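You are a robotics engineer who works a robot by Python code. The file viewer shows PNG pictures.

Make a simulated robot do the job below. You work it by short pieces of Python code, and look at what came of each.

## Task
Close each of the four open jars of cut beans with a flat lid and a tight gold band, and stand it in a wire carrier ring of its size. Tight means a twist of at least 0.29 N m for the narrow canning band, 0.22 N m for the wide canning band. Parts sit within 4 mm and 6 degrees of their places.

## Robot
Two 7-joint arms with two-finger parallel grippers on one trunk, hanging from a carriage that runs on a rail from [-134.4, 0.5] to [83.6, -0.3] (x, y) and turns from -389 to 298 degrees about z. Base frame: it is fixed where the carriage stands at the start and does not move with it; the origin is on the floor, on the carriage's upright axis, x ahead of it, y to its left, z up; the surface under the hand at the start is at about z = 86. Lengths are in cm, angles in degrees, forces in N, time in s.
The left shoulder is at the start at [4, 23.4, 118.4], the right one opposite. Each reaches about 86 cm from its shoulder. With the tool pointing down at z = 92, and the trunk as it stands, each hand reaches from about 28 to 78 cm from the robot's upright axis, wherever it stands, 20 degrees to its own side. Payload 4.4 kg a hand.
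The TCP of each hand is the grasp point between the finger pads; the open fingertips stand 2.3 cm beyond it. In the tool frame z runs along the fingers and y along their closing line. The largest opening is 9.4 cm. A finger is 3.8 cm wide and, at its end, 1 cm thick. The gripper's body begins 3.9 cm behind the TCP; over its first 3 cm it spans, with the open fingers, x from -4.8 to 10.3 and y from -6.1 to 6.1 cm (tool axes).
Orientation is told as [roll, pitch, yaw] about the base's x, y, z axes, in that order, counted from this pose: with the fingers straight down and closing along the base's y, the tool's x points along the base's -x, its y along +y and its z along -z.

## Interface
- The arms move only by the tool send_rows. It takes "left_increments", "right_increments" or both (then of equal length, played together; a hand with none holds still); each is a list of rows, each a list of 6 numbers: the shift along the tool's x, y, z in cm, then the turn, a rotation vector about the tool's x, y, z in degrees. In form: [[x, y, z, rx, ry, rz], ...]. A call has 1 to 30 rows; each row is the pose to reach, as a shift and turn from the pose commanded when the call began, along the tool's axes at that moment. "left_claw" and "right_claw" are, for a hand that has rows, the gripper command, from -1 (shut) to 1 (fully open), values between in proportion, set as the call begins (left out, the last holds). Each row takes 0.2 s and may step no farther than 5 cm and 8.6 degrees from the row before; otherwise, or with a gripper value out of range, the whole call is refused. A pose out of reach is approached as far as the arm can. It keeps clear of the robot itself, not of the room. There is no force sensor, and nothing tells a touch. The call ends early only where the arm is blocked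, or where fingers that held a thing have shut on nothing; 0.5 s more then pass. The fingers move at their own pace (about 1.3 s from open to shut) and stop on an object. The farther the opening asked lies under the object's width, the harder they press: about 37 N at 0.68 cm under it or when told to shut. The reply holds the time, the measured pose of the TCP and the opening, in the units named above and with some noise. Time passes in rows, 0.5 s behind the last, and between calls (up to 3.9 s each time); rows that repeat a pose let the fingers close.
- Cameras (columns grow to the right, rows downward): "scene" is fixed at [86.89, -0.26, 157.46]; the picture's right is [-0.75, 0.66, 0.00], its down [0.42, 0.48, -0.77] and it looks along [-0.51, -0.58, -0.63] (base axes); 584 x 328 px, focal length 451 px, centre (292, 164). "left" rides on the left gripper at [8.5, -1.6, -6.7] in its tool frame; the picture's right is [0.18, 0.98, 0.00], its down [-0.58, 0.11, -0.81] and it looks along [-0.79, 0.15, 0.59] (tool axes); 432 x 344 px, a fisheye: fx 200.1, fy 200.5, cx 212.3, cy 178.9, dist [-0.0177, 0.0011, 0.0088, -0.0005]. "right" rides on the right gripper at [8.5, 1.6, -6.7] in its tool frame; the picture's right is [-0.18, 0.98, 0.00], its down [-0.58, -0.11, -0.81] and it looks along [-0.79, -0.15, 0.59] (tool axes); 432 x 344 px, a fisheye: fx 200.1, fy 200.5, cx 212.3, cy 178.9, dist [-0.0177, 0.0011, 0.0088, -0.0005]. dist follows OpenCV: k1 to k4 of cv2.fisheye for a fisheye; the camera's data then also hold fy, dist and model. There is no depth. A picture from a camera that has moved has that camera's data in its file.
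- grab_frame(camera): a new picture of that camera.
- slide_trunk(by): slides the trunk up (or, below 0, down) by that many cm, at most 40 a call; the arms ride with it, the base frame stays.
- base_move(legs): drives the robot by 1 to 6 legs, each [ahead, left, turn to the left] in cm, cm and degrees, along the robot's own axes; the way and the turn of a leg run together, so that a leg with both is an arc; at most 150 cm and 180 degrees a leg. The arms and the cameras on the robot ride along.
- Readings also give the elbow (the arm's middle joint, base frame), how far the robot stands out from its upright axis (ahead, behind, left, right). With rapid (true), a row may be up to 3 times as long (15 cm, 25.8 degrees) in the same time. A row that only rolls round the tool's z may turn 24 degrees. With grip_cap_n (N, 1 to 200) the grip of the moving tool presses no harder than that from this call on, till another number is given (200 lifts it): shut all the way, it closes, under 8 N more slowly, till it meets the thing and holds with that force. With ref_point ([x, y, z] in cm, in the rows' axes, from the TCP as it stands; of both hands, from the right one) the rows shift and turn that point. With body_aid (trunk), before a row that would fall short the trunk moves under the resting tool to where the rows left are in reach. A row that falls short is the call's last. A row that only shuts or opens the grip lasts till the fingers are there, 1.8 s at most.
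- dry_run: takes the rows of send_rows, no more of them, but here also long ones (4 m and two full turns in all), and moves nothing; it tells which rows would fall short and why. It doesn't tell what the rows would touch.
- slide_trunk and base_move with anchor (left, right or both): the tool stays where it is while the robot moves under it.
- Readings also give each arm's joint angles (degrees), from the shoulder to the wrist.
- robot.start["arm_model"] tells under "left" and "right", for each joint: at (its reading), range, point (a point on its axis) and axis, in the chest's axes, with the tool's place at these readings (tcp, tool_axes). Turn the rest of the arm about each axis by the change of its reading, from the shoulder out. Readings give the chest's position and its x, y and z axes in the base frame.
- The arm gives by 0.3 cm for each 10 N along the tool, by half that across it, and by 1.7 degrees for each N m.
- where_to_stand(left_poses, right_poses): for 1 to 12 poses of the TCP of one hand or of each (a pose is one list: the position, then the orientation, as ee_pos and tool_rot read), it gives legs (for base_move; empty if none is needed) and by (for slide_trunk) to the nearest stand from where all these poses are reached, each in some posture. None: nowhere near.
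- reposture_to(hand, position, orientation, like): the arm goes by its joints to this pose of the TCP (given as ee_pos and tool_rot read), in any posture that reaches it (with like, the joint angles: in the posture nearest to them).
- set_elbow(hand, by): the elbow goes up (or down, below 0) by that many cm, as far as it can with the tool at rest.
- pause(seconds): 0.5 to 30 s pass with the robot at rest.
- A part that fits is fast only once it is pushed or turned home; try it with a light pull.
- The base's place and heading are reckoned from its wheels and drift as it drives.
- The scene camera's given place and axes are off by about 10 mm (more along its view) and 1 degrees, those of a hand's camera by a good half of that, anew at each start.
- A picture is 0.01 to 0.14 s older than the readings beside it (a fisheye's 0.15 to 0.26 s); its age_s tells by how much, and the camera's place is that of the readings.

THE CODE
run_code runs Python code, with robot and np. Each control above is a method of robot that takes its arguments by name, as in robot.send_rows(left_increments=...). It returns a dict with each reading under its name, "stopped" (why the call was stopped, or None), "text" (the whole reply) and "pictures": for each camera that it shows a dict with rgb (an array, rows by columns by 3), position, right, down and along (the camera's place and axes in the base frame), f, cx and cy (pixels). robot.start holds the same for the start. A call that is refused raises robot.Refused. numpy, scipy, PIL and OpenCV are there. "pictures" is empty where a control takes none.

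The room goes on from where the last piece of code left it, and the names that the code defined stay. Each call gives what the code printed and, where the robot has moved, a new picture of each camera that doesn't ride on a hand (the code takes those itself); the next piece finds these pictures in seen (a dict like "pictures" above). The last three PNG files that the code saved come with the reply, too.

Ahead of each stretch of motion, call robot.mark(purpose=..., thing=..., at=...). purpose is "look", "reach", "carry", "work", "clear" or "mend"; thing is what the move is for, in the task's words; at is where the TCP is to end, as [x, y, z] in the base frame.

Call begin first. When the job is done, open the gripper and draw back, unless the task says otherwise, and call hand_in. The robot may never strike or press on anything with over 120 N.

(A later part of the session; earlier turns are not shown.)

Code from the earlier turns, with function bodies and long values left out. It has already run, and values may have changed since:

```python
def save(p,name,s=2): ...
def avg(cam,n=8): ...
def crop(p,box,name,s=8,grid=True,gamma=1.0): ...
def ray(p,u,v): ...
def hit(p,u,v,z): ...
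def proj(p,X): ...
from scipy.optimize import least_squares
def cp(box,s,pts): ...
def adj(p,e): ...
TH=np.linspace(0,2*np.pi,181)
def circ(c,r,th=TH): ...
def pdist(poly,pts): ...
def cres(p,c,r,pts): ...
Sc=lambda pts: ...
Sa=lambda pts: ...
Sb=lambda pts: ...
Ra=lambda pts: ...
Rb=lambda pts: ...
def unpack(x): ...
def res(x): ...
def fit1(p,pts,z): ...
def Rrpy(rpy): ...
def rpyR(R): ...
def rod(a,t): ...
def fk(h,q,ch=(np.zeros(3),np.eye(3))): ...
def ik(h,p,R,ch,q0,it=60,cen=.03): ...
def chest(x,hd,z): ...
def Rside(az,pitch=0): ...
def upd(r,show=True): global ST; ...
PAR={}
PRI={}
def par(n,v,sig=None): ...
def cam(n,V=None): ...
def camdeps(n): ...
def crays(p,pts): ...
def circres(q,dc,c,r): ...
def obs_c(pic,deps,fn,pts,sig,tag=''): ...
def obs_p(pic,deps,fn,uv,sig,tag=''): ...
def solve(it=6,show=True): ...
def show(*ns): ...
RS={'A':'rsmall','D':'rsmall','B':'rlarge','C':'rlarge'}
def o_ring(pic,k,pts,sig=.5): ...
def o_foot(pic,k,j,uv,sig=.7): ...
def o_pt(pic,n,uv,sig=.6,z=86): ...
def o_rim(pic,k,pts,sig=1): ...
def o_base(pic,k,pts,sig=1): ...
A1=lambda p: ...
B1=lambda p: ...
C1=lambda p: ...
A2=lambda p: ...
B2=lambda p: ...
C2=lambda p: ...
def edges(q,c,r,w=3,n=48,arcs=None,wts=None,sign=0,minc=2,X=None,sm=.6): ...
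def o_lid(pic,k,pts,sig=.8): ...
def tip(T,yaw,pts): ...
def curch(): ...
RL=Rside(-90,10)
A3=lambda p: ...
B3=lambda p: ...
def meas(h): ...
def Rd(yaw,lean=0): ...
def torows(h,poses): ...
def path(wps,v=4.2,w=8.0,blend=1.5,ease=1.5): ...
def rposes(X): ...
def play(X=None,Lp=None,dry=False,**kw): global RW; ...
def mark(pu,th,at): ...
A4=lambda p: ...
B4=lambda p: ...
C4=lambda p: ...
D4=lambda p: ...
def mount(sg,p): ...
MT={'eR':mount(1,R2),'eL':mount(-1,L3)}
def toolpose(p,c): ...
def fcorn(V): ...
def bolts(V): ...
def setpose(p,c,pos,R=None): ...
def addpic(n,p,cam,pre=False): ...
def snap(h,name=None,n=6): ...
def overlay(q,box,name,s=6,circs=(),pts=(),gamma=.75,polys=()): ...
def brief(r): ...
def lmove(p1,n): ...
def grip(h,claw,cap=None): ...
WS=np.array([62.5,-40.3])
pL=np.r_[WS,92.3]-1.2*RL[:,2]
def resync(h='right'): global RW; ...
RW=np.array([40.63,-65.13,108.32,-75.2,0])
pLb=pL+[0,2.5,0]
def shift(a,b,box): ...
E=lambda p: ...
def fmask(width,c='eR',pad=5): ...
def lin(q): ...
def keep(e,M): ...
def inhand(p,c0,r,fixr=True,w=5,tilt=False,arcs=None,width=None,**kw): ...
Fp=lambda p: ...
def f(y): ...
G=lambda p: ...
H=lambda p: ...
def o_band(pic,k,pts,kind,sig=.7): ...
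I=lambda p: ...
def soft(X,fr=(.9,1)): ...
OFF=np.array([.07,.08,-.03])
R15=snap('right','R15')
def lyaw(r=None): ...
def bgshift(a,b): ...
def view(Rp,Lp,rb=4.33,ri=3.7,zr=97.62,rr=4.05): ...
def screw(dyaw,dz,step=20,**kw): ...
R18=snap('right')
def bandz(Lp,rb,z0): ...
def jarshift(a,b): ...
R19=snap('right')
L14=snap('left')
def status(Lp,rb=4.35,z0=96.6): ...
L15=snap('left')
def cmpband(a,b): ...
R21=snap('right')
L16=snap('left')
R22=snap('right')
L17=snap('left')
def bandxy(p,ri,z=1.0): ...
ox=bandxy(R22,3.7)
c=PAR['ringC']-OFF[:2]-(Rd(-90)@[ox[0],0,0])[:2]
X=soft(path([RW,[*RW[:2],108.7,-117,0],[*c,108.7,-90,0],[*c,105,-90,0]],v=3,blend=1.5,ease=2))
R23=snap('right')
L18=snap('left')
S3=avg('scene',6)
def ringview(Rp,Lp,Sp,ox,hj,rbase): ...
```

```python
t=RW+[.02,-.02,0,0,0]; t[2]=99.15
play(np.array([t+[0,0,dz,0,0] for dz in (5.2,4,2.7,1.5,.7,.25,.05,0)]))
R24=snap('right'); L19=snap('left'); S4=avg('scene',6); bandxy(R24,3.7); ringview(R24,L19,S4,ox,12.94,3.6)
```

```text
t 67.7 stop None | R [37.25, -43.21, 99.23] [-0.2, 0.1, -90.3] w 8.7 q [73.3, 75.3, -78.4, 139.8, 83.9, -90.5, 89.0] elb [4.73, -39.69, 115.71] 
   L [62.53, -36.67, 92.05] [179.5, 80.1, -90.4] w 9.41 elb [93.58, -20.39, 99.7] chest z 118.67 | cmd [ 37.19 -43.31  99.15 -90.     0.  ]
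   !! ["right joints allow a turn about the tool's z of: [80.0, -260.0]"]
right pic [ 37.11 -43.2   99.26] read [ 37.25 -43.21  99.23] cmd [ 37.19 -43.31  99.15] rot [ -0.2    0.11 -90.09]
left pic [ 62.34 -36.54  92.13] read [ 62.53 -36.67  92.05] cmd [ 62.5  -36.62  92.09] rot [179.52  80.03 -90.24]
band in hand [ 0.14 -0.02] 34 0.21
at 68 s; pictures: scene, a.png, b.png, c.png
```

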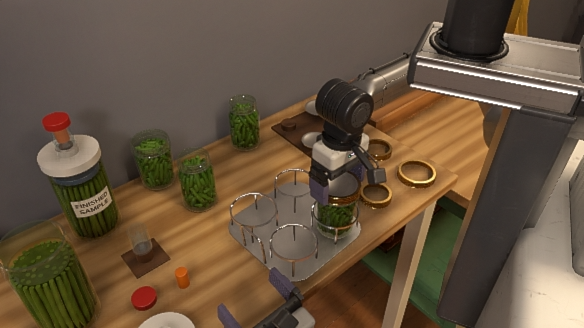

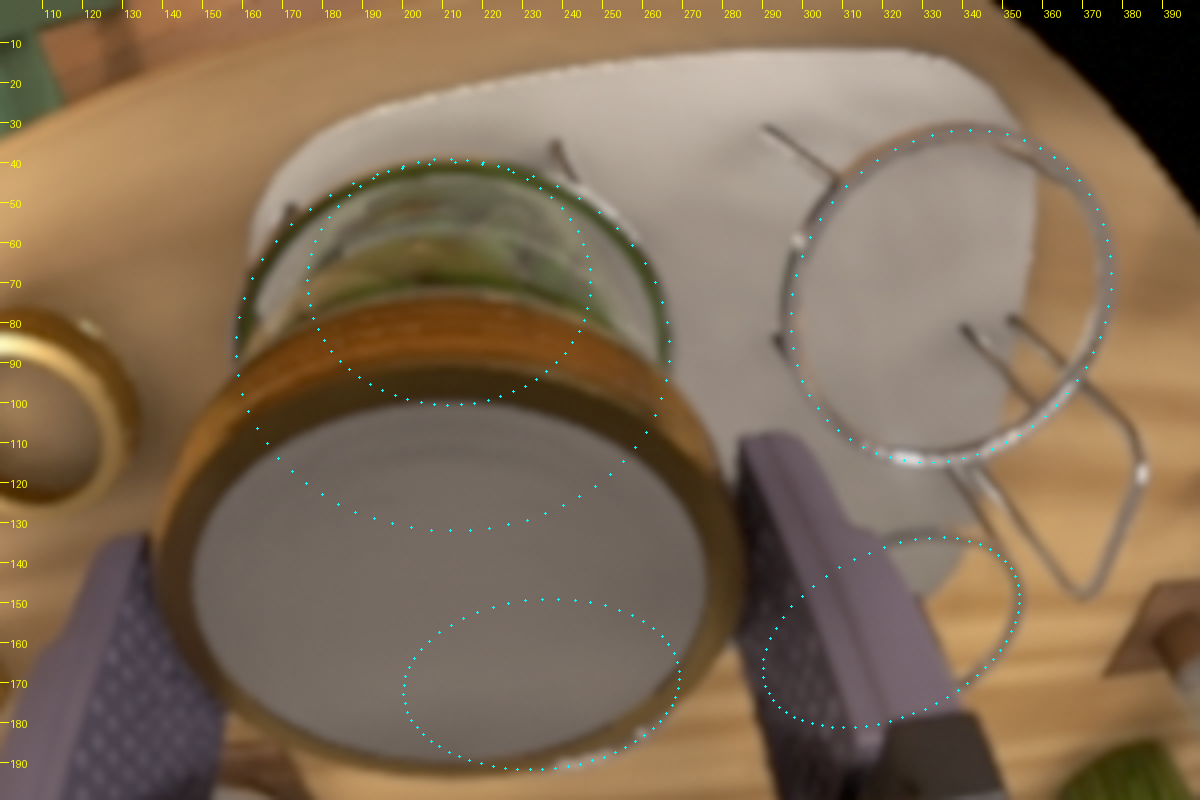

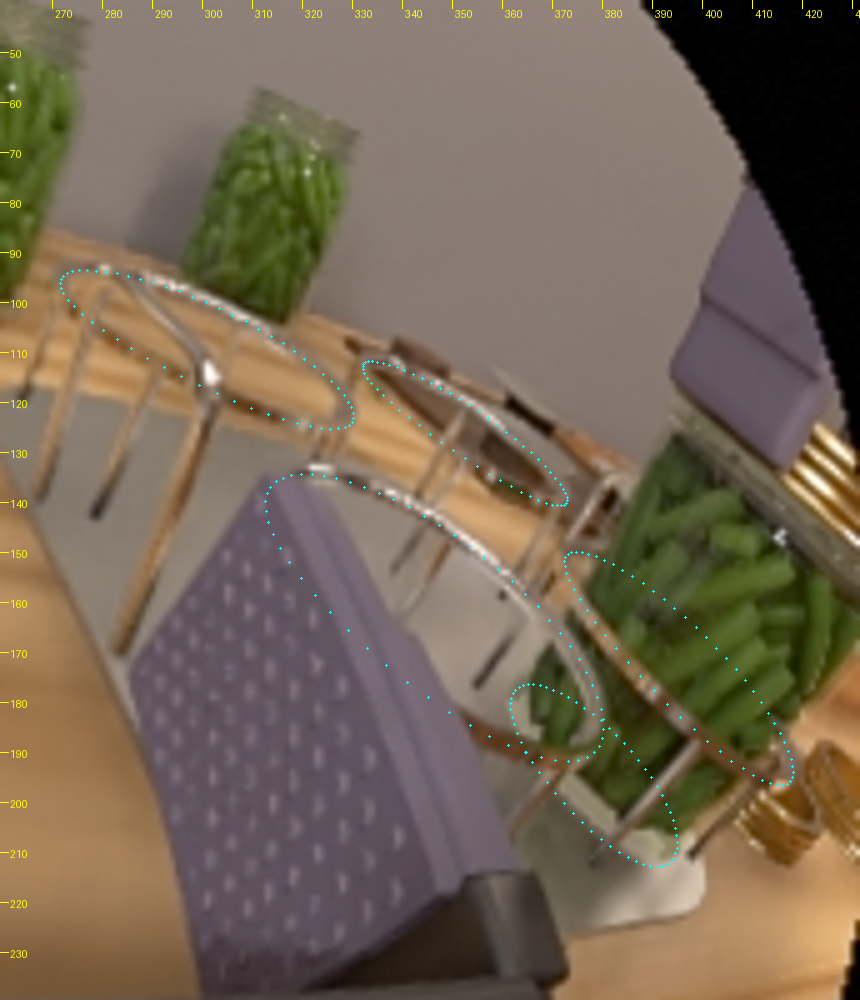

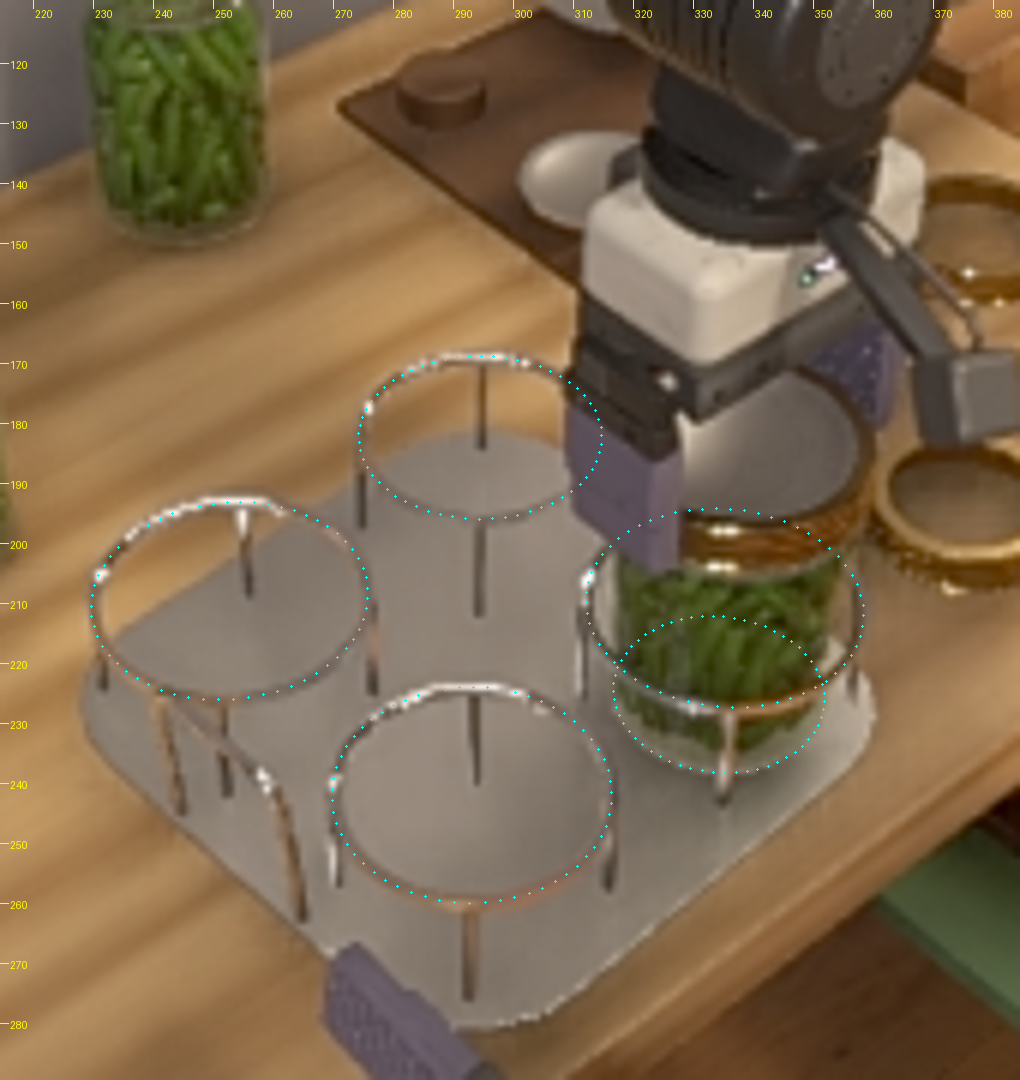

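```python
mark('clear','closed wide jar',[*RW[:2],105])
grip('right',1)
R25=snap('right'); bandxy(R25,3.7)
j=PAR['jar4']-OFF[:2]
mark('reach','open narrow jar of cut beans',[*j,95.8])
X=soft(path([RW,[*RW[:2],105.5,-90,0],[*j,106,-85,0],[*j,103.5,-85,0]],blend=1.5,ease=2)); play(X,dry=True); play(X)
R26=snap('right','R26'); PRI['nR26']=(np.zeros(6),np.array([.07]*3+[.08]*3)); zt=PAR['zt'][0]
overlay(cam('R26'),(120,10,310,170),'a.png',7,[([*PAR['jar4'],zt+PAR['jN'][0]],PAR['jN'][1]),([*PAR['jar4'],zt+.4],3.69)])
L20=snap('left'); overlay(adj(L20,PAR['eL']),(270,10,370,120),'b.png',9,[([*PAR['jar4'],z_],r_) for z_,r_ in [(98.46,3.2),(95,3.8)]])
```

```text
t 68.2 stop None | R [37.37, -43.35, 99.07] [-0.2, 0.1, -90.3] w 9.4 q [73.0, 75.3, -78.6, 139.8, 83.6, -90.2, 89.0] elb [4.73, -39.69, 115.71] 
   L [62.55, -36.66, 92.02] [179.6, 80.1, -90.3] w 9.41 elb [93.58, -20.39, 99.7] chest z 118.65 | cmd [ 37.19 -43.31  99.15 -90.     0.  ]
   !! ["right joints allow a turn about the tool's z of: [80.0, -260.0]"]
right pic [ 37.22 -43.18  99.02] read [ 37.37 -43.35  99.07] cmd [ 37.19 -43.31  99.15] rot [ -0.26   0.1  -90.12]
band in hand [ 0.15 -0.02] 34 0.19
every row is in reach
t 71.2 stop None | R [33.56, -78.2, 103.55] [0.0, 0.3, -84.9] w 9.4 q [85.1, 48.9, -76.9, 56.0, 82.2, -96.2, 26.0] elb [19.28, -48.81, 116.89] 
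   L [62.53, -36.68, 92.05] [179.5, 80.1, -90.4] w 9.41 elb [93.36, -20.16, 99.45] chest z 118.38 | cmd [ 33.51 -78.4  103.5  -85.     0.  ]
   !! ["right joints allow a turn about the tool's z of: [140.0, -190.0]"]
right pic [ 33.52 -78.35 103.41] read [ 33.56 -78.2  103.55] cmd [ 33.51 -78.4  103.5 ] rot [  0.12   0.34 -84.88]
left pic [ 62.34 -36.55  92.13] read [ 62.53 -36.68  92.05] cmd [ 62.5  -36.62  92.09] rot [179.52  80.04 -90.24]
at 71 s; pictures: scene, a.png, b.png
```

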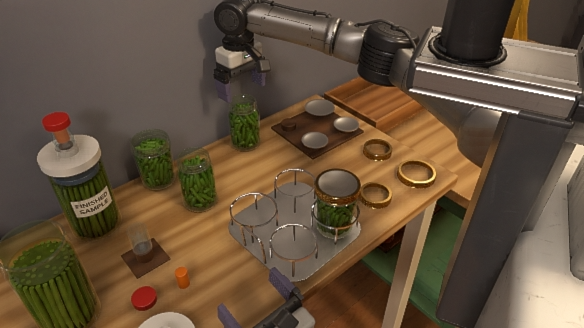

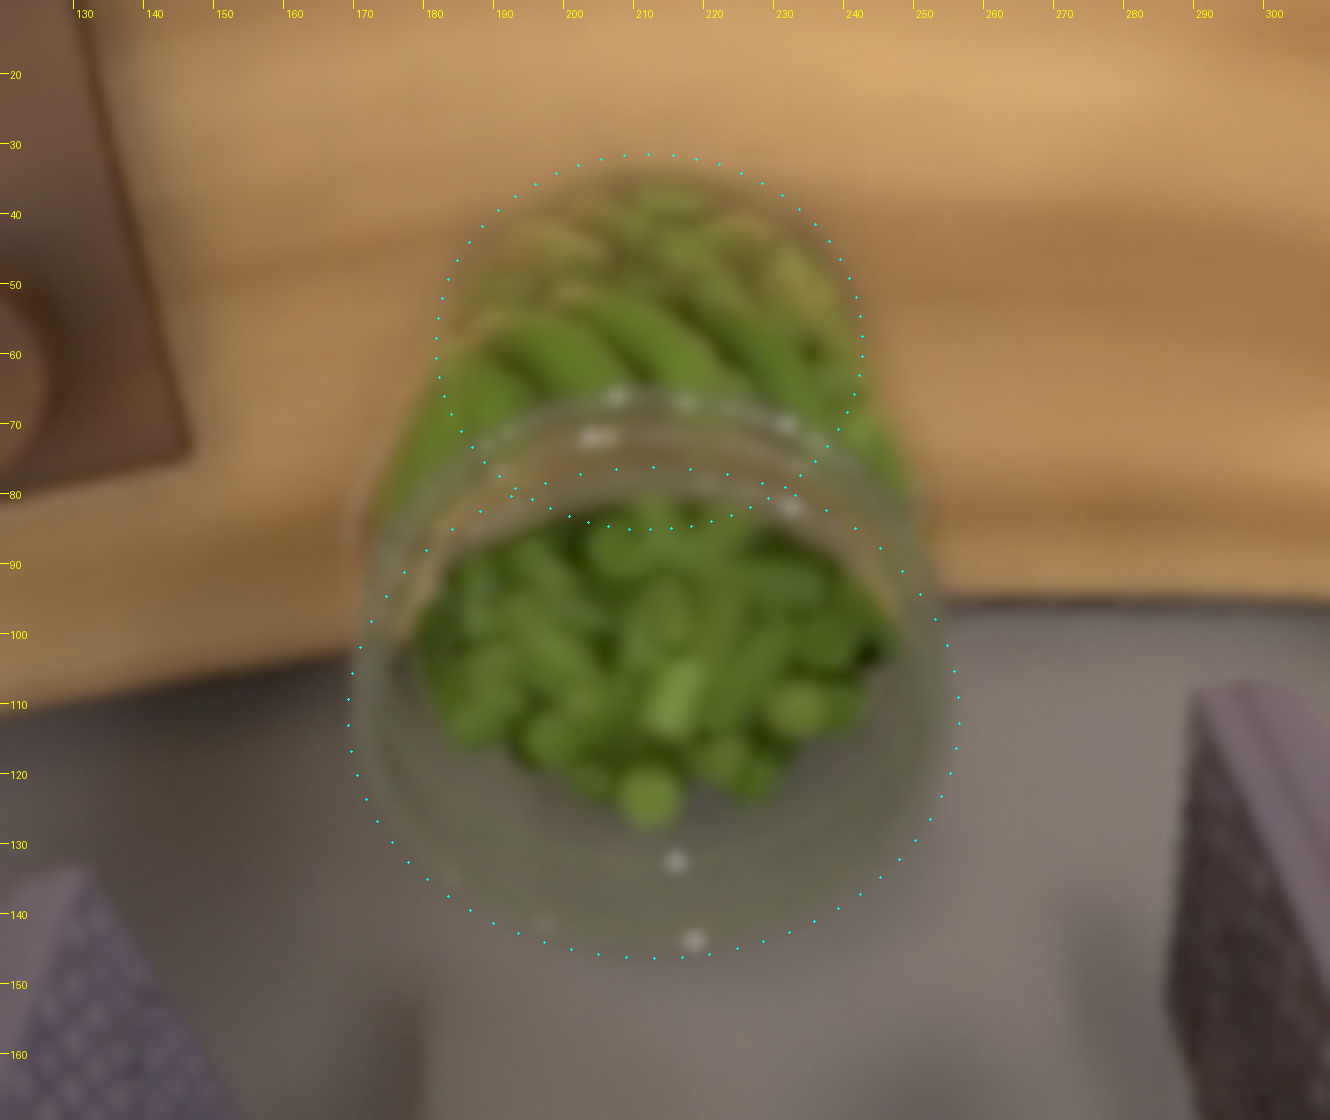

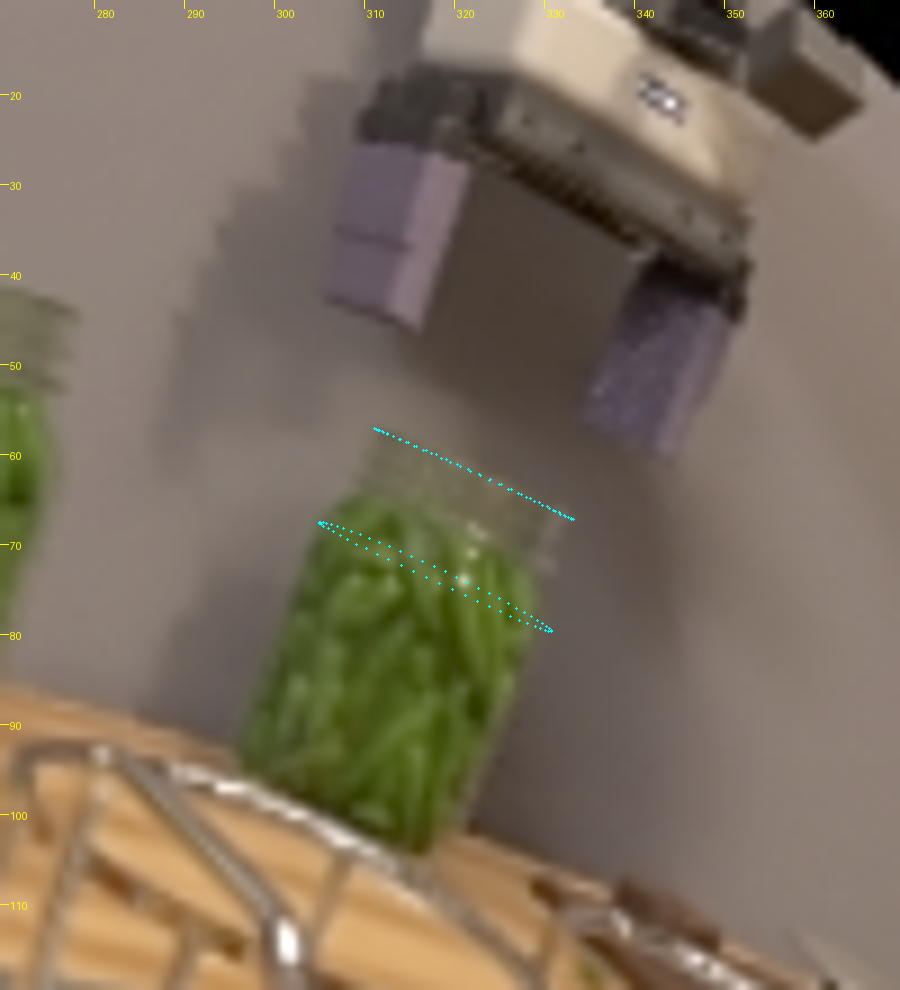

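```python
jj=np.array([33.55,-78.42]); j=jj-OFF[:2]
play(path([RW,[*j,101.5,-85,0],[*j,95.7,-85,0]],v=2.5))
grip('right',-1,200)
R27=snap('right')
overlay(adj(R27,PAR['eR']),(100,20,330,230),'a.png',5,[([*jj,98.46],3.18),([*jj,zt+.4],3.69)])
```

```text
t 72.6 stop None | R [33.66, -78.44, 95.6] [0.0, 0.3, -84.9] w 9.4 q [78.2, 47.9, -78.1, 54.0, 81.9, -88.1, 25.1] elb [19.79, -48.85, 113.34] 
   L [62.54, -36.68, 92.05] [179.5, 80.1, -90.4] w 9.41 elb [93.38, -20.35, 99.57] chest z 118.53 | cmd [ 33.48 -78.5   95.7  -85.     0.  ]
   !! ["right joints allow a turn about the tool's z of: [140.0, -190.0]"]
t 73.9 stop None | R [33.66, -78.45, 95.6] [0.0, 0.2, -84.9] w 7.55 q [78.2, 48.0, -78.1, 54.1, 81.9, -88.1, 25.1] elb [19.79, -48.85, 113.34] 
   L [62.54, -36.68, 92.05] [179.6, 80.1, -90.4] w 9.41 elb [93.38, -20.35, 99.57] chest z 118.53 | cmd [ 33.48 -78.5   95.7  -85.     0.  ]
   !! ["right joints allow a turn about the tool's z of: [140.0, -190.0]"]
right pic [ 33.36 -78.54  95.59] read [ 33.66 -78.45  95.6 ] cmd [ 33.48 -78.5   95.7 ] rot [  0.09   0.17 -84.89]
at 74 s; pictures: scene, a.png
```

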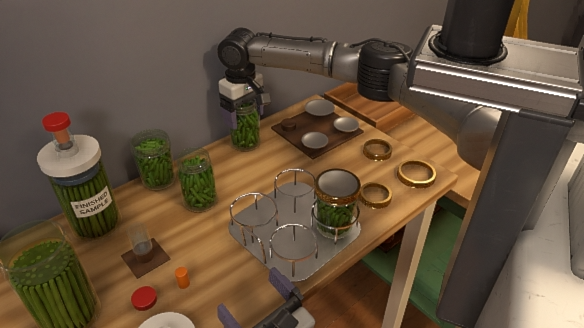

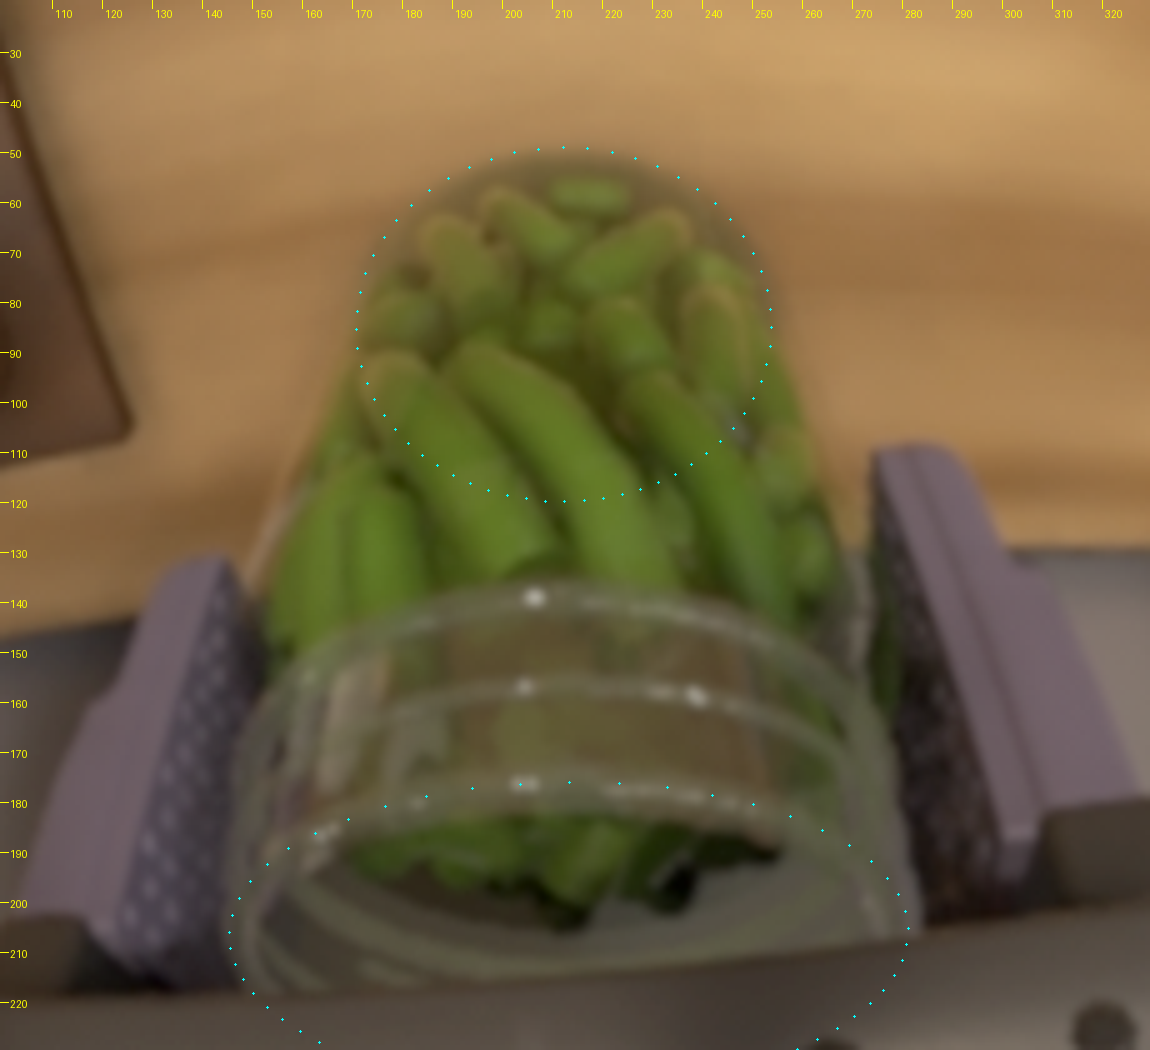

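```python
W0=WS-OFF[:2]
mark('carry','open narrow jar of cut beans',[*WS,95.7])
X=soft(path([RW,[*j,99,-85,0],[j[0]+1,j[1]+3,105.7,-76,0],[44,-60,105.7,-42,0],[*W0,105.7,0,0],[*W0,95.6,0,0]],v=3.2,blend=2,ease=2.5)); print(len(X)); play(X,dry=True); play(X)
R28=snap('right'); L21=snap('left')
overlay(adj(R28,PAR['eR']),(100,20,330,230),'a.png',4,[([*WS,98.46],3.18),([*WS,zt+.4],3.69)])
overlay(adj(L21,PAR['eL']),(40,0,400,260),'b.png',3,[([*WS,98.46],3.18),([*WS,zt+.4],3.69)])
```

```text
24
every row is in reach
t 78.8 stop None | R [62.54, -40.34, 95.69] [0.0, 0.3, -0.2] w 7.55 q [76.9, 29.7, -86.3, 119.0, 78.8, -93.2, 23.6] elb [31.63, -50.56, 110.91] 
   L [62.53, -36.65, 92.05] [179.5, 80.1, -90.4] w 9.41 elb [93.54, -20.45, 99.67] chest z 118.39 | cmd [ 62.43 -40.38  95.6    0.     0.  ]
   !! ["right joints allow a turn about the tool's z of: [150.0, -190.0]"]
right pic [ 62.46 -40.36  95.61] read [ 62.54 -40.34  95.69] cmd [ 62.43 -40.38  95.6 ] rot [-0.03  0.27 -0.13]
left pic [ 62.34 -36.52  92.13] read [ 62.53 -36.65  92.05] cmd [ 62.5  -36.62  92.09] rot [179.52  80.05 -90.24]
at 79 s; pictures: scene, a.png, b.png
```

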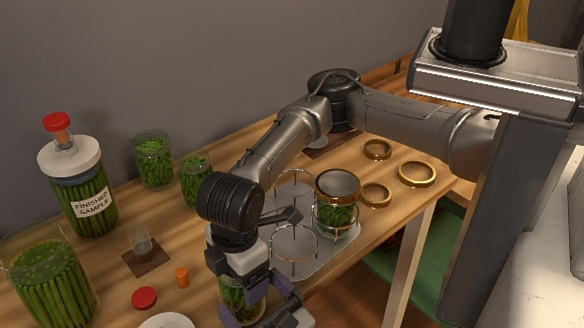

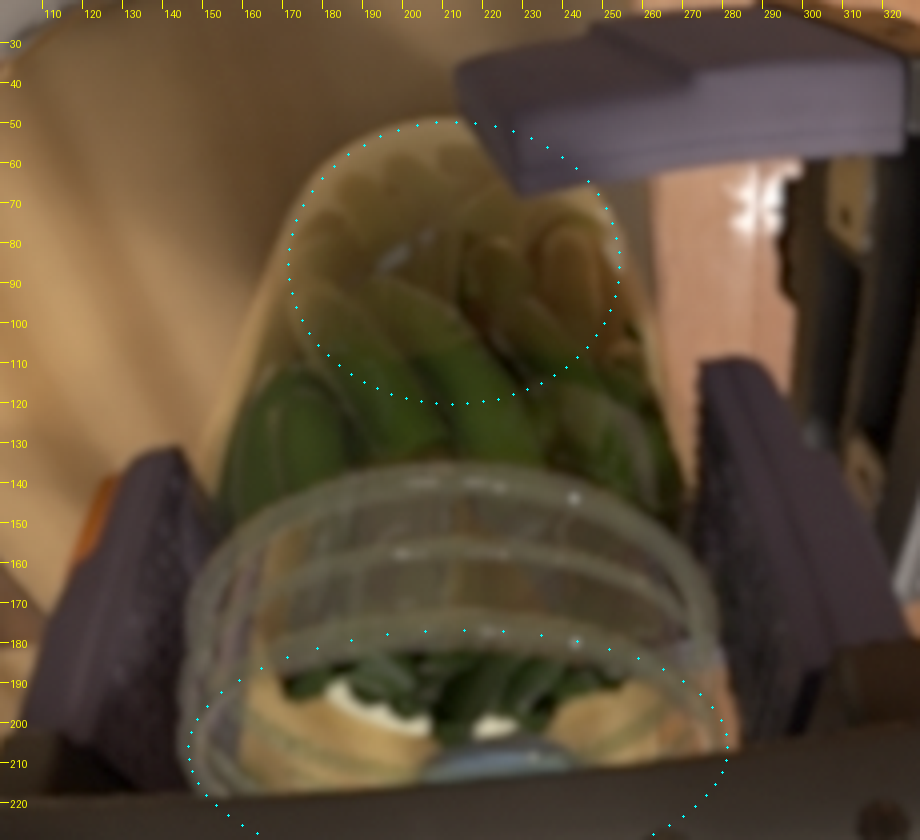

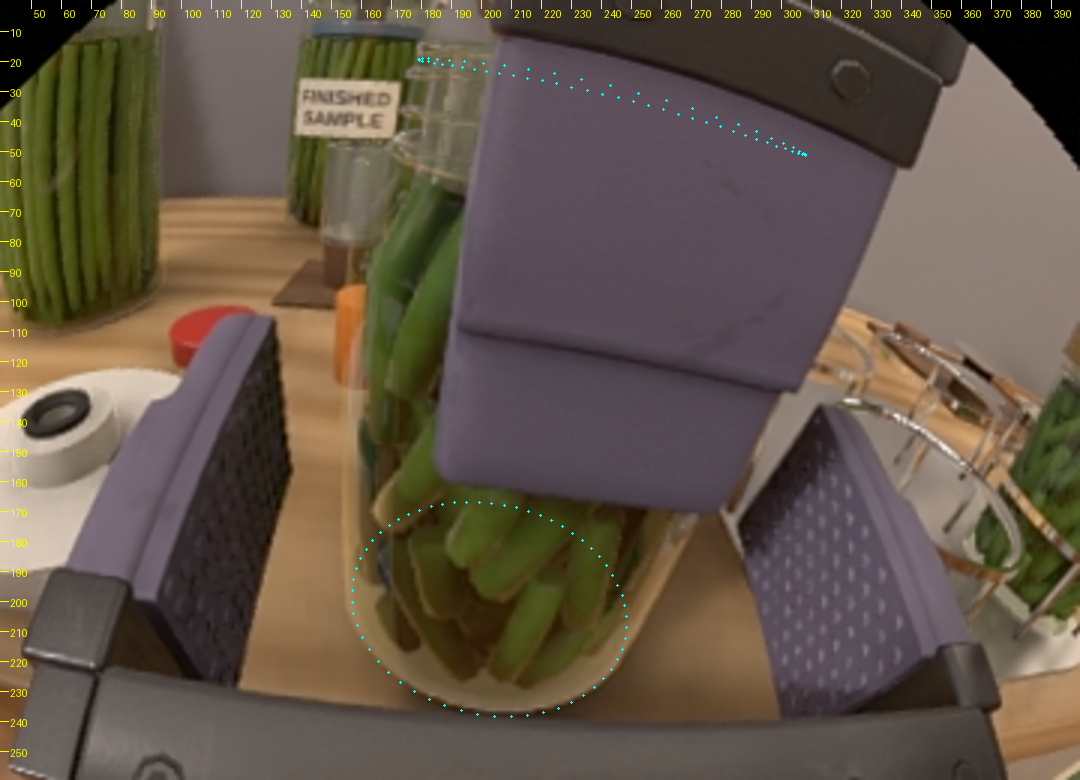

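```python
pLn=pL+[0,0,.6]
mark('clear','open narrow jar of cut beans',[*WS,105])
grip('right',1)
l=PAR['lidN1']-OFF[:2]
mark('reach','narrow flat lid',[*l,90.3])
X=soft(path([RW,[*RW[:2],101,0,0],[*RW[:2],105.5,-4,0],[l[0]+5,l[1]+3,105,-72,0],[*l,100,-85,0],[*l,93.5,-90,0]],blend=2,ease=2)); n=len(X); print(n)
Lp=[(pLb,RL)]*3+lmove(pLn,6)+[(pLn,RL)]*(n-9)
play(X,Lp,dry=True); play(X,Lp)
R29=snap('right','R29'); PRI['nR29']=(np.zeros(6),np.array([.07]*3+[.08]*3))
def addlids(n,ks,wd=9.4):
    M=fmask(wd); q=lin(cam(n)); es=[]
    for k in ks:
        e=keep(edges(q,[*PAR['lid'+k],PAR['zl'][0]],PAR['rl'+k[0]][0],4,36,minc=1),M)
        if len(e)>3: es.append(e); o_lid(n,k,e,.8)
    return es
es=addlids('R29',['N1','N2','W2']); solve(3); show('zl','rlN','lidN1','lidN2','lidW2','nR29')
overlay(cam('R29'),(0,0,330,200),'a.png',4,[([*PAR['lid'+k],PAR['zl'][0]],PAR['rl'+k[0]][0]) for k in ['N1','N2','W2']],es)
```

```text
t 79.6 stop None | R [62.59, -40.37, 95.58] [0.0, 0.2, -0.2] w 9.4 q [76.8, 29.7, -86.4, 119.0, 78.6, -93.1, 23.6] elb [31.7, -50.18, 110.83] 
   L [62.54, -36.68, 92.03] [179.6, 80.1, -90.4] w 9.41 elb [93.54, -20.45, 99.67] chest z 118.38 | cmd [ 62.43 -40.38  95.6    0.     0.  ]
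   !! ["right joints allow a turn about the tool's z of: [150.0, -190.0]"]
19
every row is in reach
t 83.8 stop None | R [21.87, -65.32, 93.47] [0.2, 0.2, -90.0] w 9.4 q [71.9, 77.4, -82.1, 91.8, 85.9, -80.4, 39.2] elb [3.62, -38.42, 115.43] 
   L [62.58, -39.13, 92.72] [179.5, 80.1, -90.4] w 9.41 elb [93.32, -20.97, 100.23] chest z 118.45 | cmd [ 21.82 -65.22  93.5  -90.     0.  ]
   !! ["right joints allow a turn about the tool's z of: [130.0, -210.0]"]
right pic [ 21.82 -65.16  93.55] read [ 21.87 -65.32  93.47] cmd [ 21.82 -65.22  93.5 ] rot [  0.16   0.1  -89.89]
rms 0.82 step 0.005
  bad R10 lidW2 [ 0.2  0.4  0.3  0.4  0.3  0.5  0.3  0.2 -0.  -0.1 -0.3 -0.4 -0.3  1.1]
zl [88.68] +- [0.07]
rlN [3.31] +- [0.01]
lidN1 [ 21.9  -65.15] +- [0.03 0.04]
lidN2 [ 11.   -64.83] +- [0.05 0.05]
lidW2 [ 10.59 -75.14] +- [0.05 0.06]
nR29 [-0.07 -0.1   0.06  0.02  0.01 -0.01] +- [0.03 0.03 0.04 0.08 0.07 0.07]
at 84 s; pictures: scene, a.png
```

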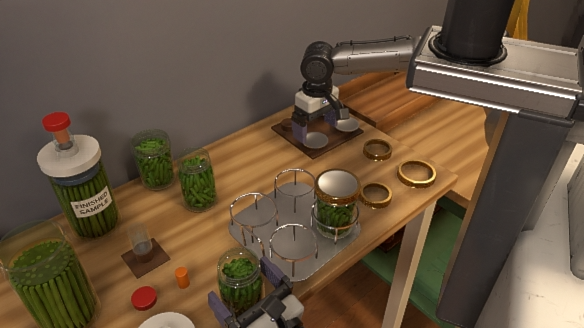

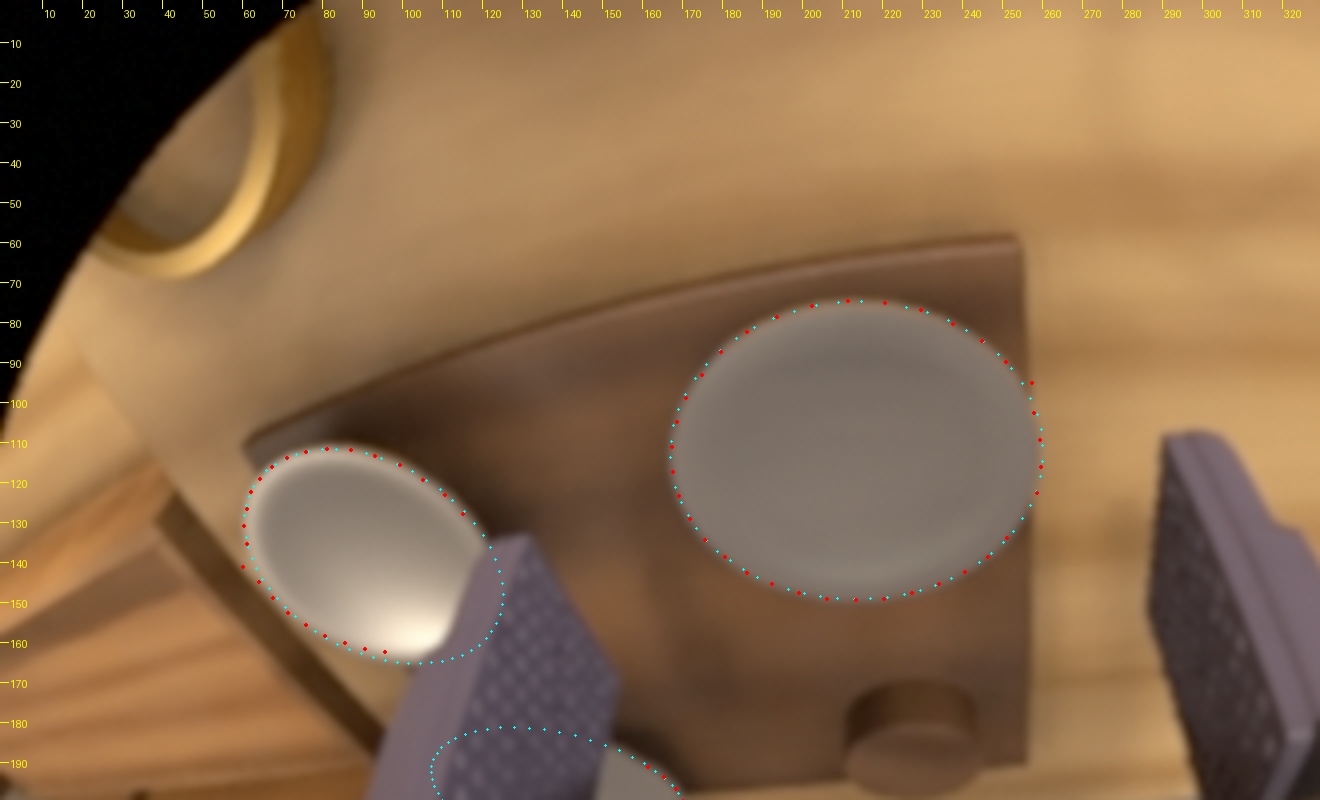

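```python
def handpos(n):
    q=cam(n); m=adj(MT['eR'],PAR['eR']); Rt=np.c_[q['right'],q['down'],q['along']]@np.c_[m['right'],m['down'],m['along']].T; return q['position']-Rt@m['position']
hp=handpos('R29'); print(hp.round(2)); l=RW[:2]+PAR['lidN1']-hp[:2]; print(l)
X=path([RW,[*l,90.3,-90,0]],v=1.2)
play(X,[(pLn,RL)]*len(X),left_claw=-1.0,right_claw=0.65)
grip('right',-1,15)
R30=snap('right'); L22=snap('left','L22')
x,q,e,C=inhand(R30,[0,0,1.5],3.31)
overlay(q,(110,60,330,220),'a.png',4,pts=[e],polys=[C])
overlay(cam('L22'),(120,0,370,170),'b.png',6,[([*WS,98.5],3.2)])
```

```text
[ 21.78 -65.22  93.38]
[ 21.94096342 -65.15345925]
t 85.4 stop None | R [21.97, -65.05, 90.32] [0.2, 0.2, -89.9] w 7.81 q [68.7, 76.2, -83.0, 90.5, 85.0, -76.4, 39.2] elb [4.57, -38.74, 114.39] 
   L [62.58, -39.13, 92.72] [179.4, 80.2, -90.3] w 7.56 elb [93.32, -20.97, 100.23] chest z 118.45 | cmd [ 21.94 -65.15  90.3  -90.     0.  ]
   !! ["right joints allow a turn about the tool's z of: [130.0, -210.0]"]
t 86.8 stop None | R [21.97, -65.06, 90.32] [0.2, 0.2, -89.9] w 6.5 q [68.7, 76.2, -83.0, 90.5, 85.0, -76.4, 39.2] elb [4.57, -38.74, 114.39] 
   L [62.58, -39.13, 92.72] [179.5, 80.2, -90.3] w 7.56 elb [93.32, -20.97, 100.23] chest z 118.45 | cmd [ 21.94 -65.15  90.3  -90.     0.  ]
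   !! ["right joints allow a turn about the tool's z of: [130.0, -210.0]"]
right pic [ 21.92 -65.22  90.26] read [ 21.97 -65.06  90.32] cmd [ 21.94 -65.15  90.3 ] rot [  0.1    0.15 -89.94]
left pic [ 62.5  -39.15  92.77] read [ 62.58 -39.13  92.72] cmd [ 62.5  -39.12  92.69] rot [179.71  80.05 -90.13]
in hand [ 0.111  0.031  1.455  3.31  -0.   ] n 50 med res 0.31
at 87 s; pictures: scene, a.png, b.png
```

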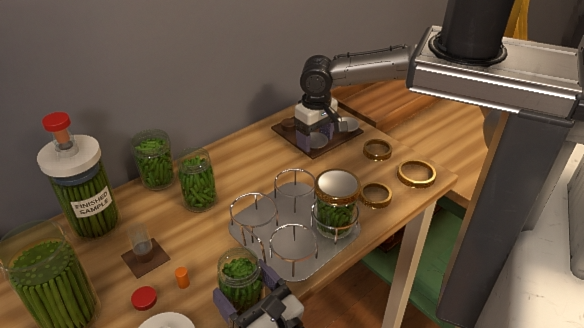

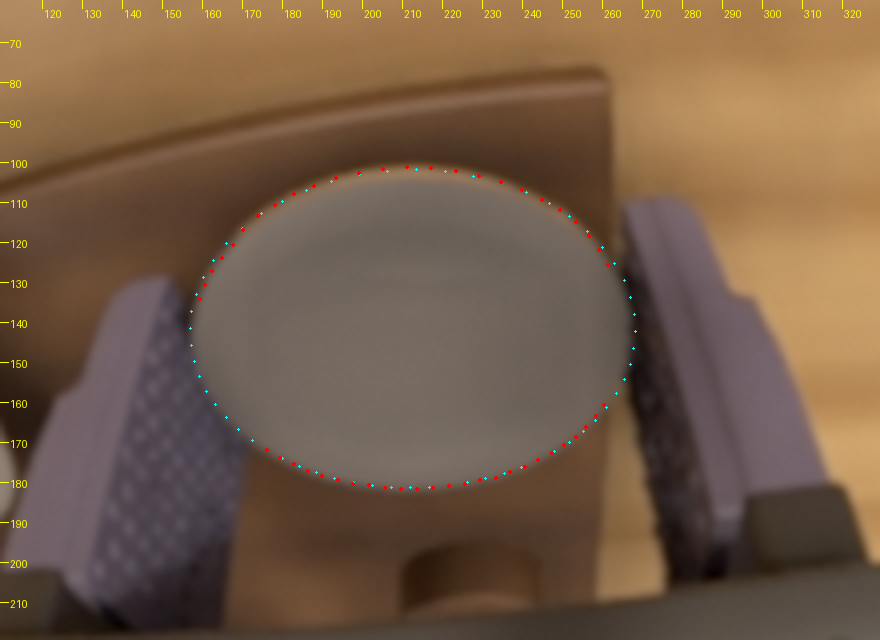

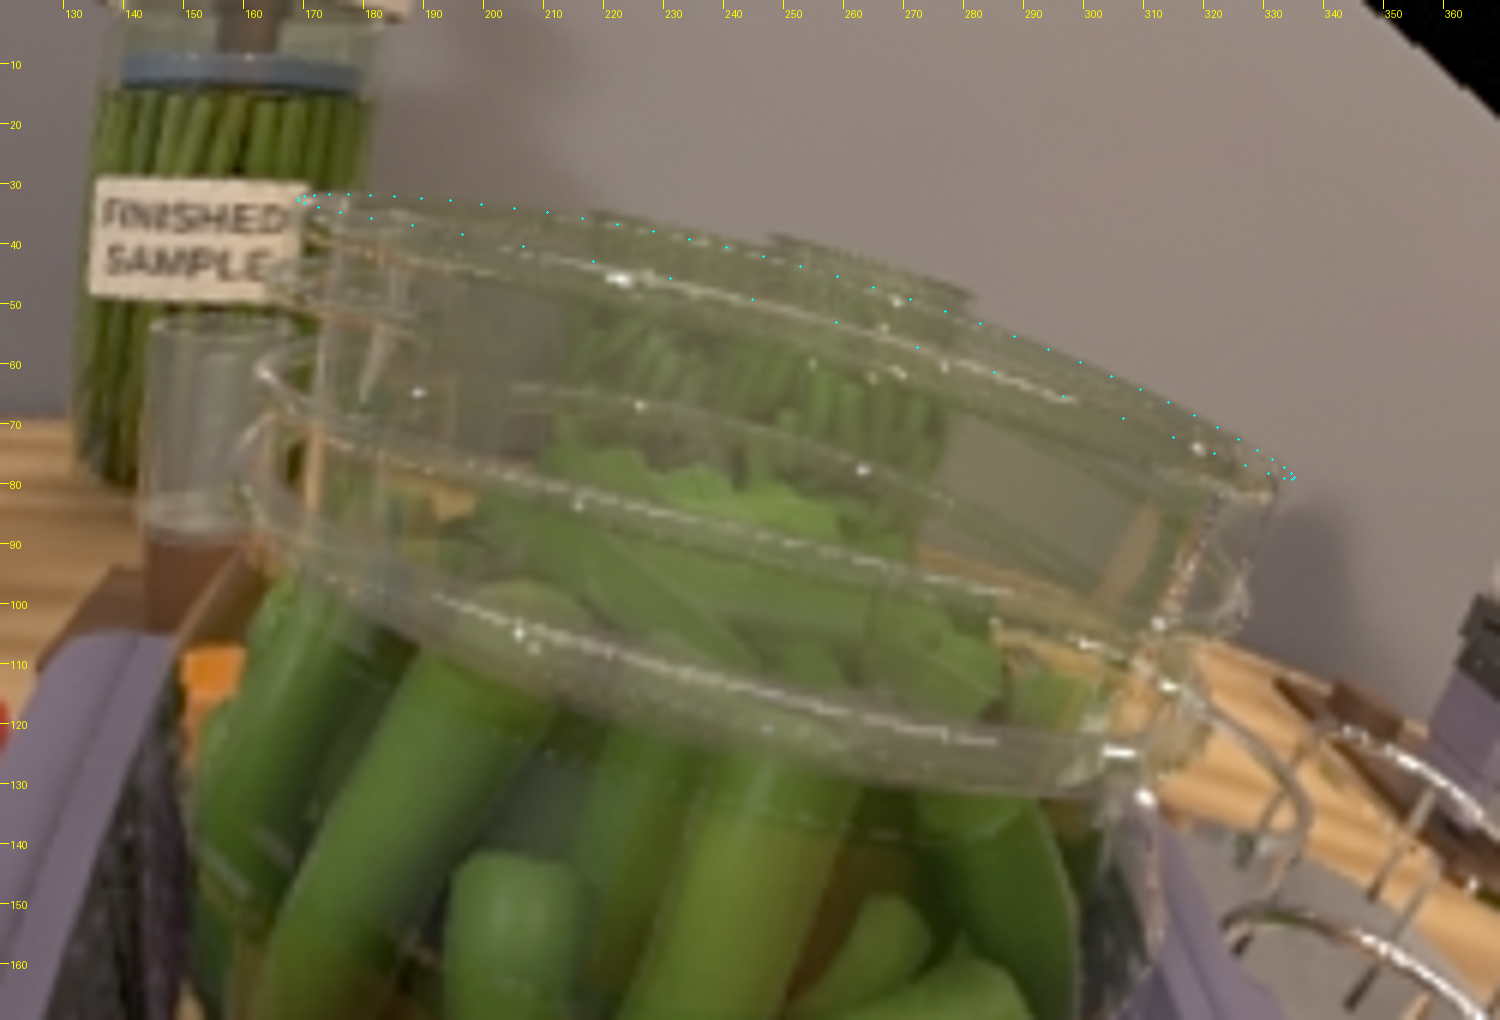

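```python
JC=np.array([62.52,-40.3]); W0=np.array([62.41,-40.52])
mark('carry','narrow flat lid',[*JC,100.1])
X=soft(path([RW,[*RW[:2],97,-90,0],[RW[0]+3,RW[1]+2,105,-90,0],[*W0,105,-90,0],[*W0,101.2,-90,0]],blend=2,ease=2)); play(X,dry=True); play(X)
R31=snap('right'); L23=snap('left')
x,q,e,C=inhand(R31,[0.1,0,1.45],3.31)
T=R31['T']; overlay(adj(L23,PAR['eL']),(120,0,390,130),'b.png',6,[([*JC,98.5],3.18),([*JC,T[0][2]-1.55],3.28)]); overlay(adj(R31,PAR['eR']),(130,40,300,200),'a.png',6,[([*JC,98.5],3.18),([*JC,T[0][2]-1.5],3.31)])
```

```text
every row is in reach
t 90.7 stop None | R [62.44, -40.54, 101.08] [0.0, -0.1, -90.0] w 6.5 q [81.9, 29.7, -82.6, 120.1, 85.6, -96.4, 114.4] elb [31.86, -51.24, 114.01] 
   L [62.58, -39.13, 92.72] [179.4, 80.2, -90.3] w 7.56 elb [93.66, -21.21, 100.31] chest z 118.42 | cmd [ 62.41 -40.52 101.2  -90.     0.  ]
   !! ["right joints allow a turn about the tool's z of: [60.0, -280.0]"]
right pic [ 62.43 -40.43 101.  ] read [ 62.44 -40.54 101.08] cmd [ 62.41 -40.52 101.2 ] rot [  0.07  -0.   -89.95]
left pic [ 62.5  -39.15  92.77] read [ 62.58 -39.13  92.72] cmd [ 62.5  -39.12  92.69] rot [179.68  80.03 -90.16]
in hand [ 0.022  0.032  1.48   3.31  -0.   ] n 45 med res 0.24
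at 91 s; pictures: scene, b.png, a.png
```

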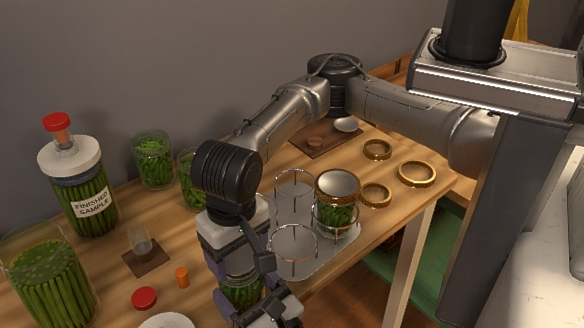

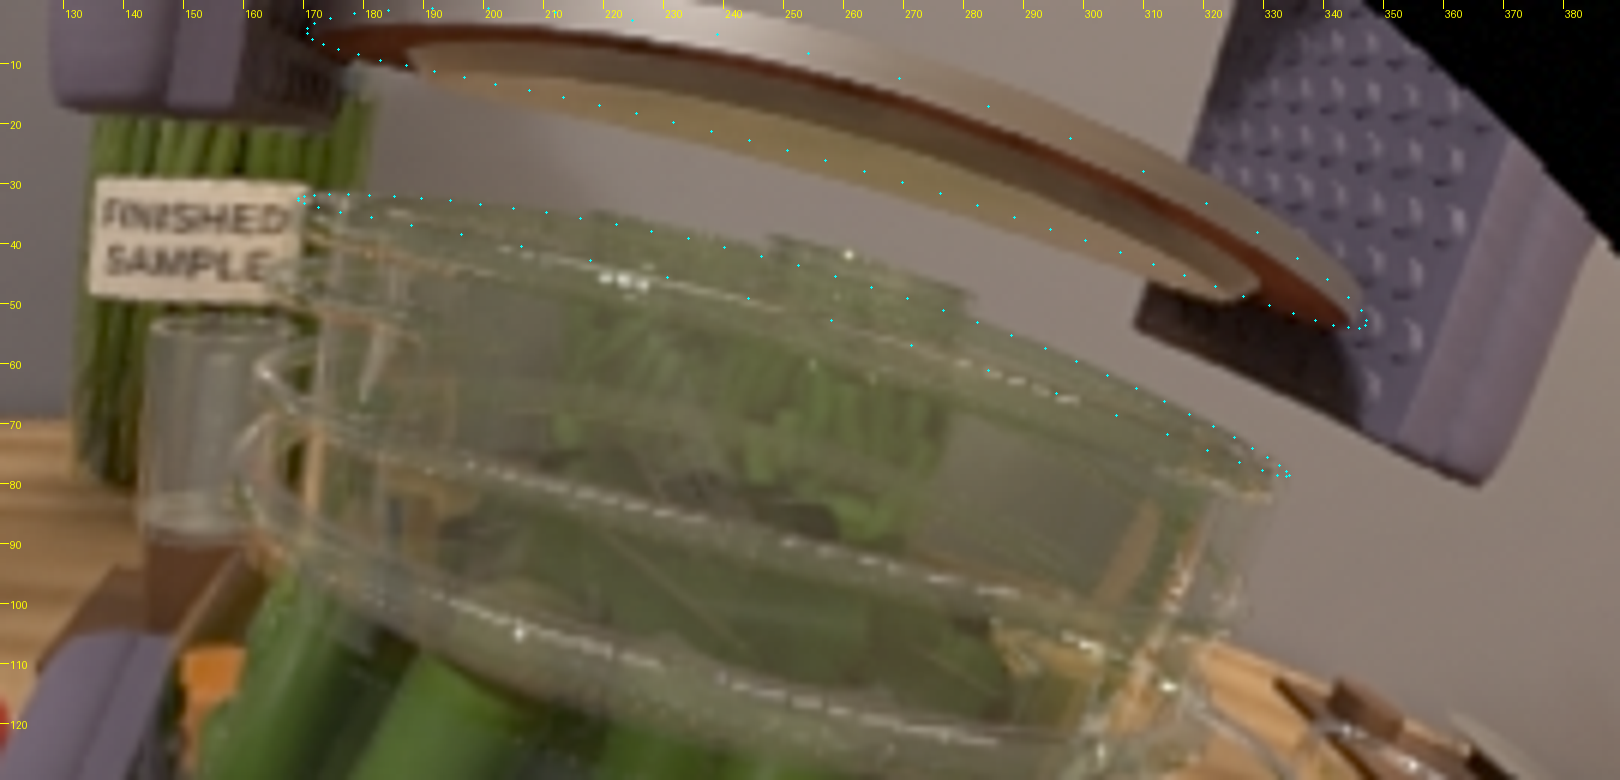

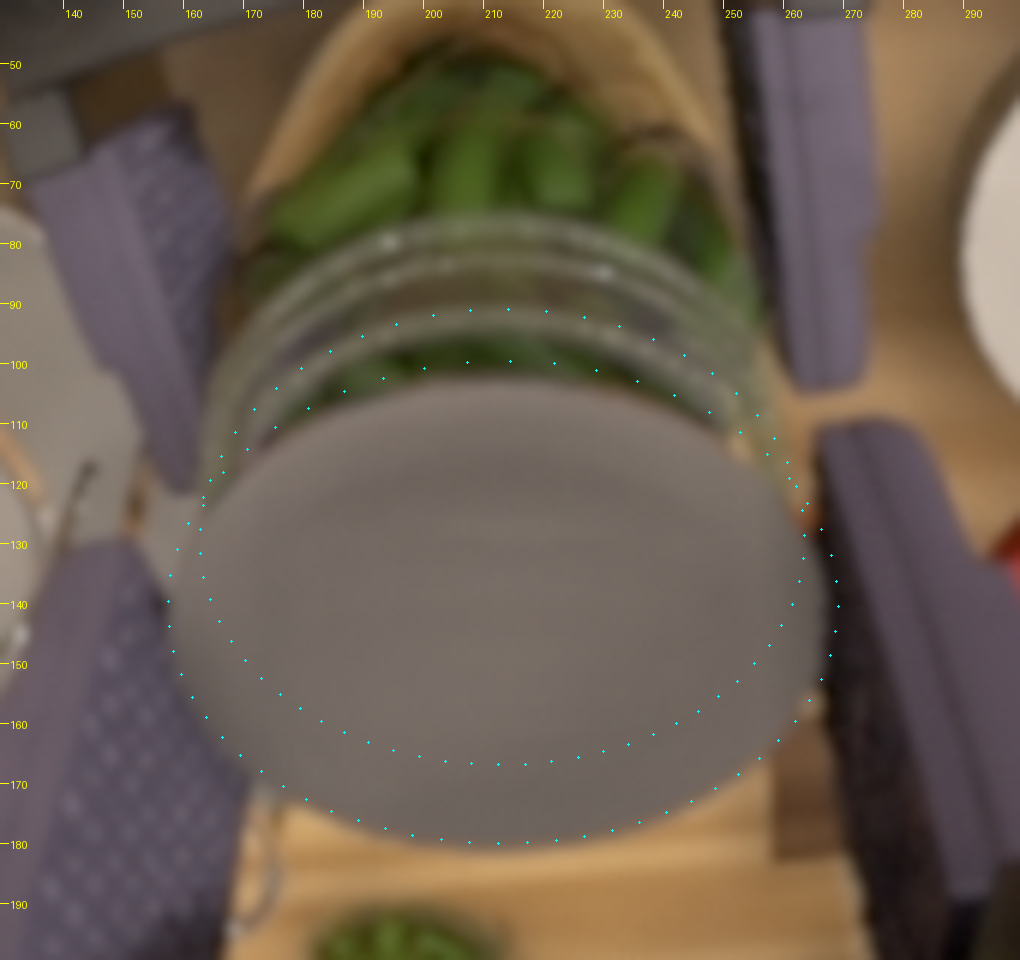

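```python
t=RW+[0,.15,-.97,0,0]
play(np.array([t+[0,0,dz,0,0] for dz in (.7,.3,.05,0)]))
R32=snap('right'); L24=snap('left')
overlay(adj(L24,PAR['eL']),(120,0,390,130),'b.png',6,[([*JC,98.5],3.18)]); overlay(adj(R32,PAR['eR']),(130,40,300,200),'a.png',5,[([*JC,98.6],3.31)])
```

```text
t 91.7 stop None | R [62.54, -40.41, 100.2] [0.0, -0.2, -90.0] w 6.5 q [81.1, 29.7, -83.2, 120.2, 84.5, -95.9, 114.5] elb [31.91, -51.02, 113.3] 
   L [62.58, -39.13, 92.72] [179.4, 80.2, -90.3] w 7.56 elb [93.66, -21.21, 100.31] chest z 118.42 | cmd [ 62.41 -40.37 100.23 -90.     0.  ]
   !! ["right joints allow a turn about the tool's z of: [60.0, -280.0]"]
right pic [ 62.4  -40.37 100.21] read [ 62.54 -40.41 100.2 ] cmd [ 62.41 -40.37 100.23] rot [  0.    -0.01 -89.98]
left pic [ 62.5  -39.15  92.77] read [ 62.58 -39.13  92.72] cmd [ 62.5  -39.12  92.69] rot [179.69  80.04 -90.14]
at 92 s; pictures: scene, b.png, a.png
```

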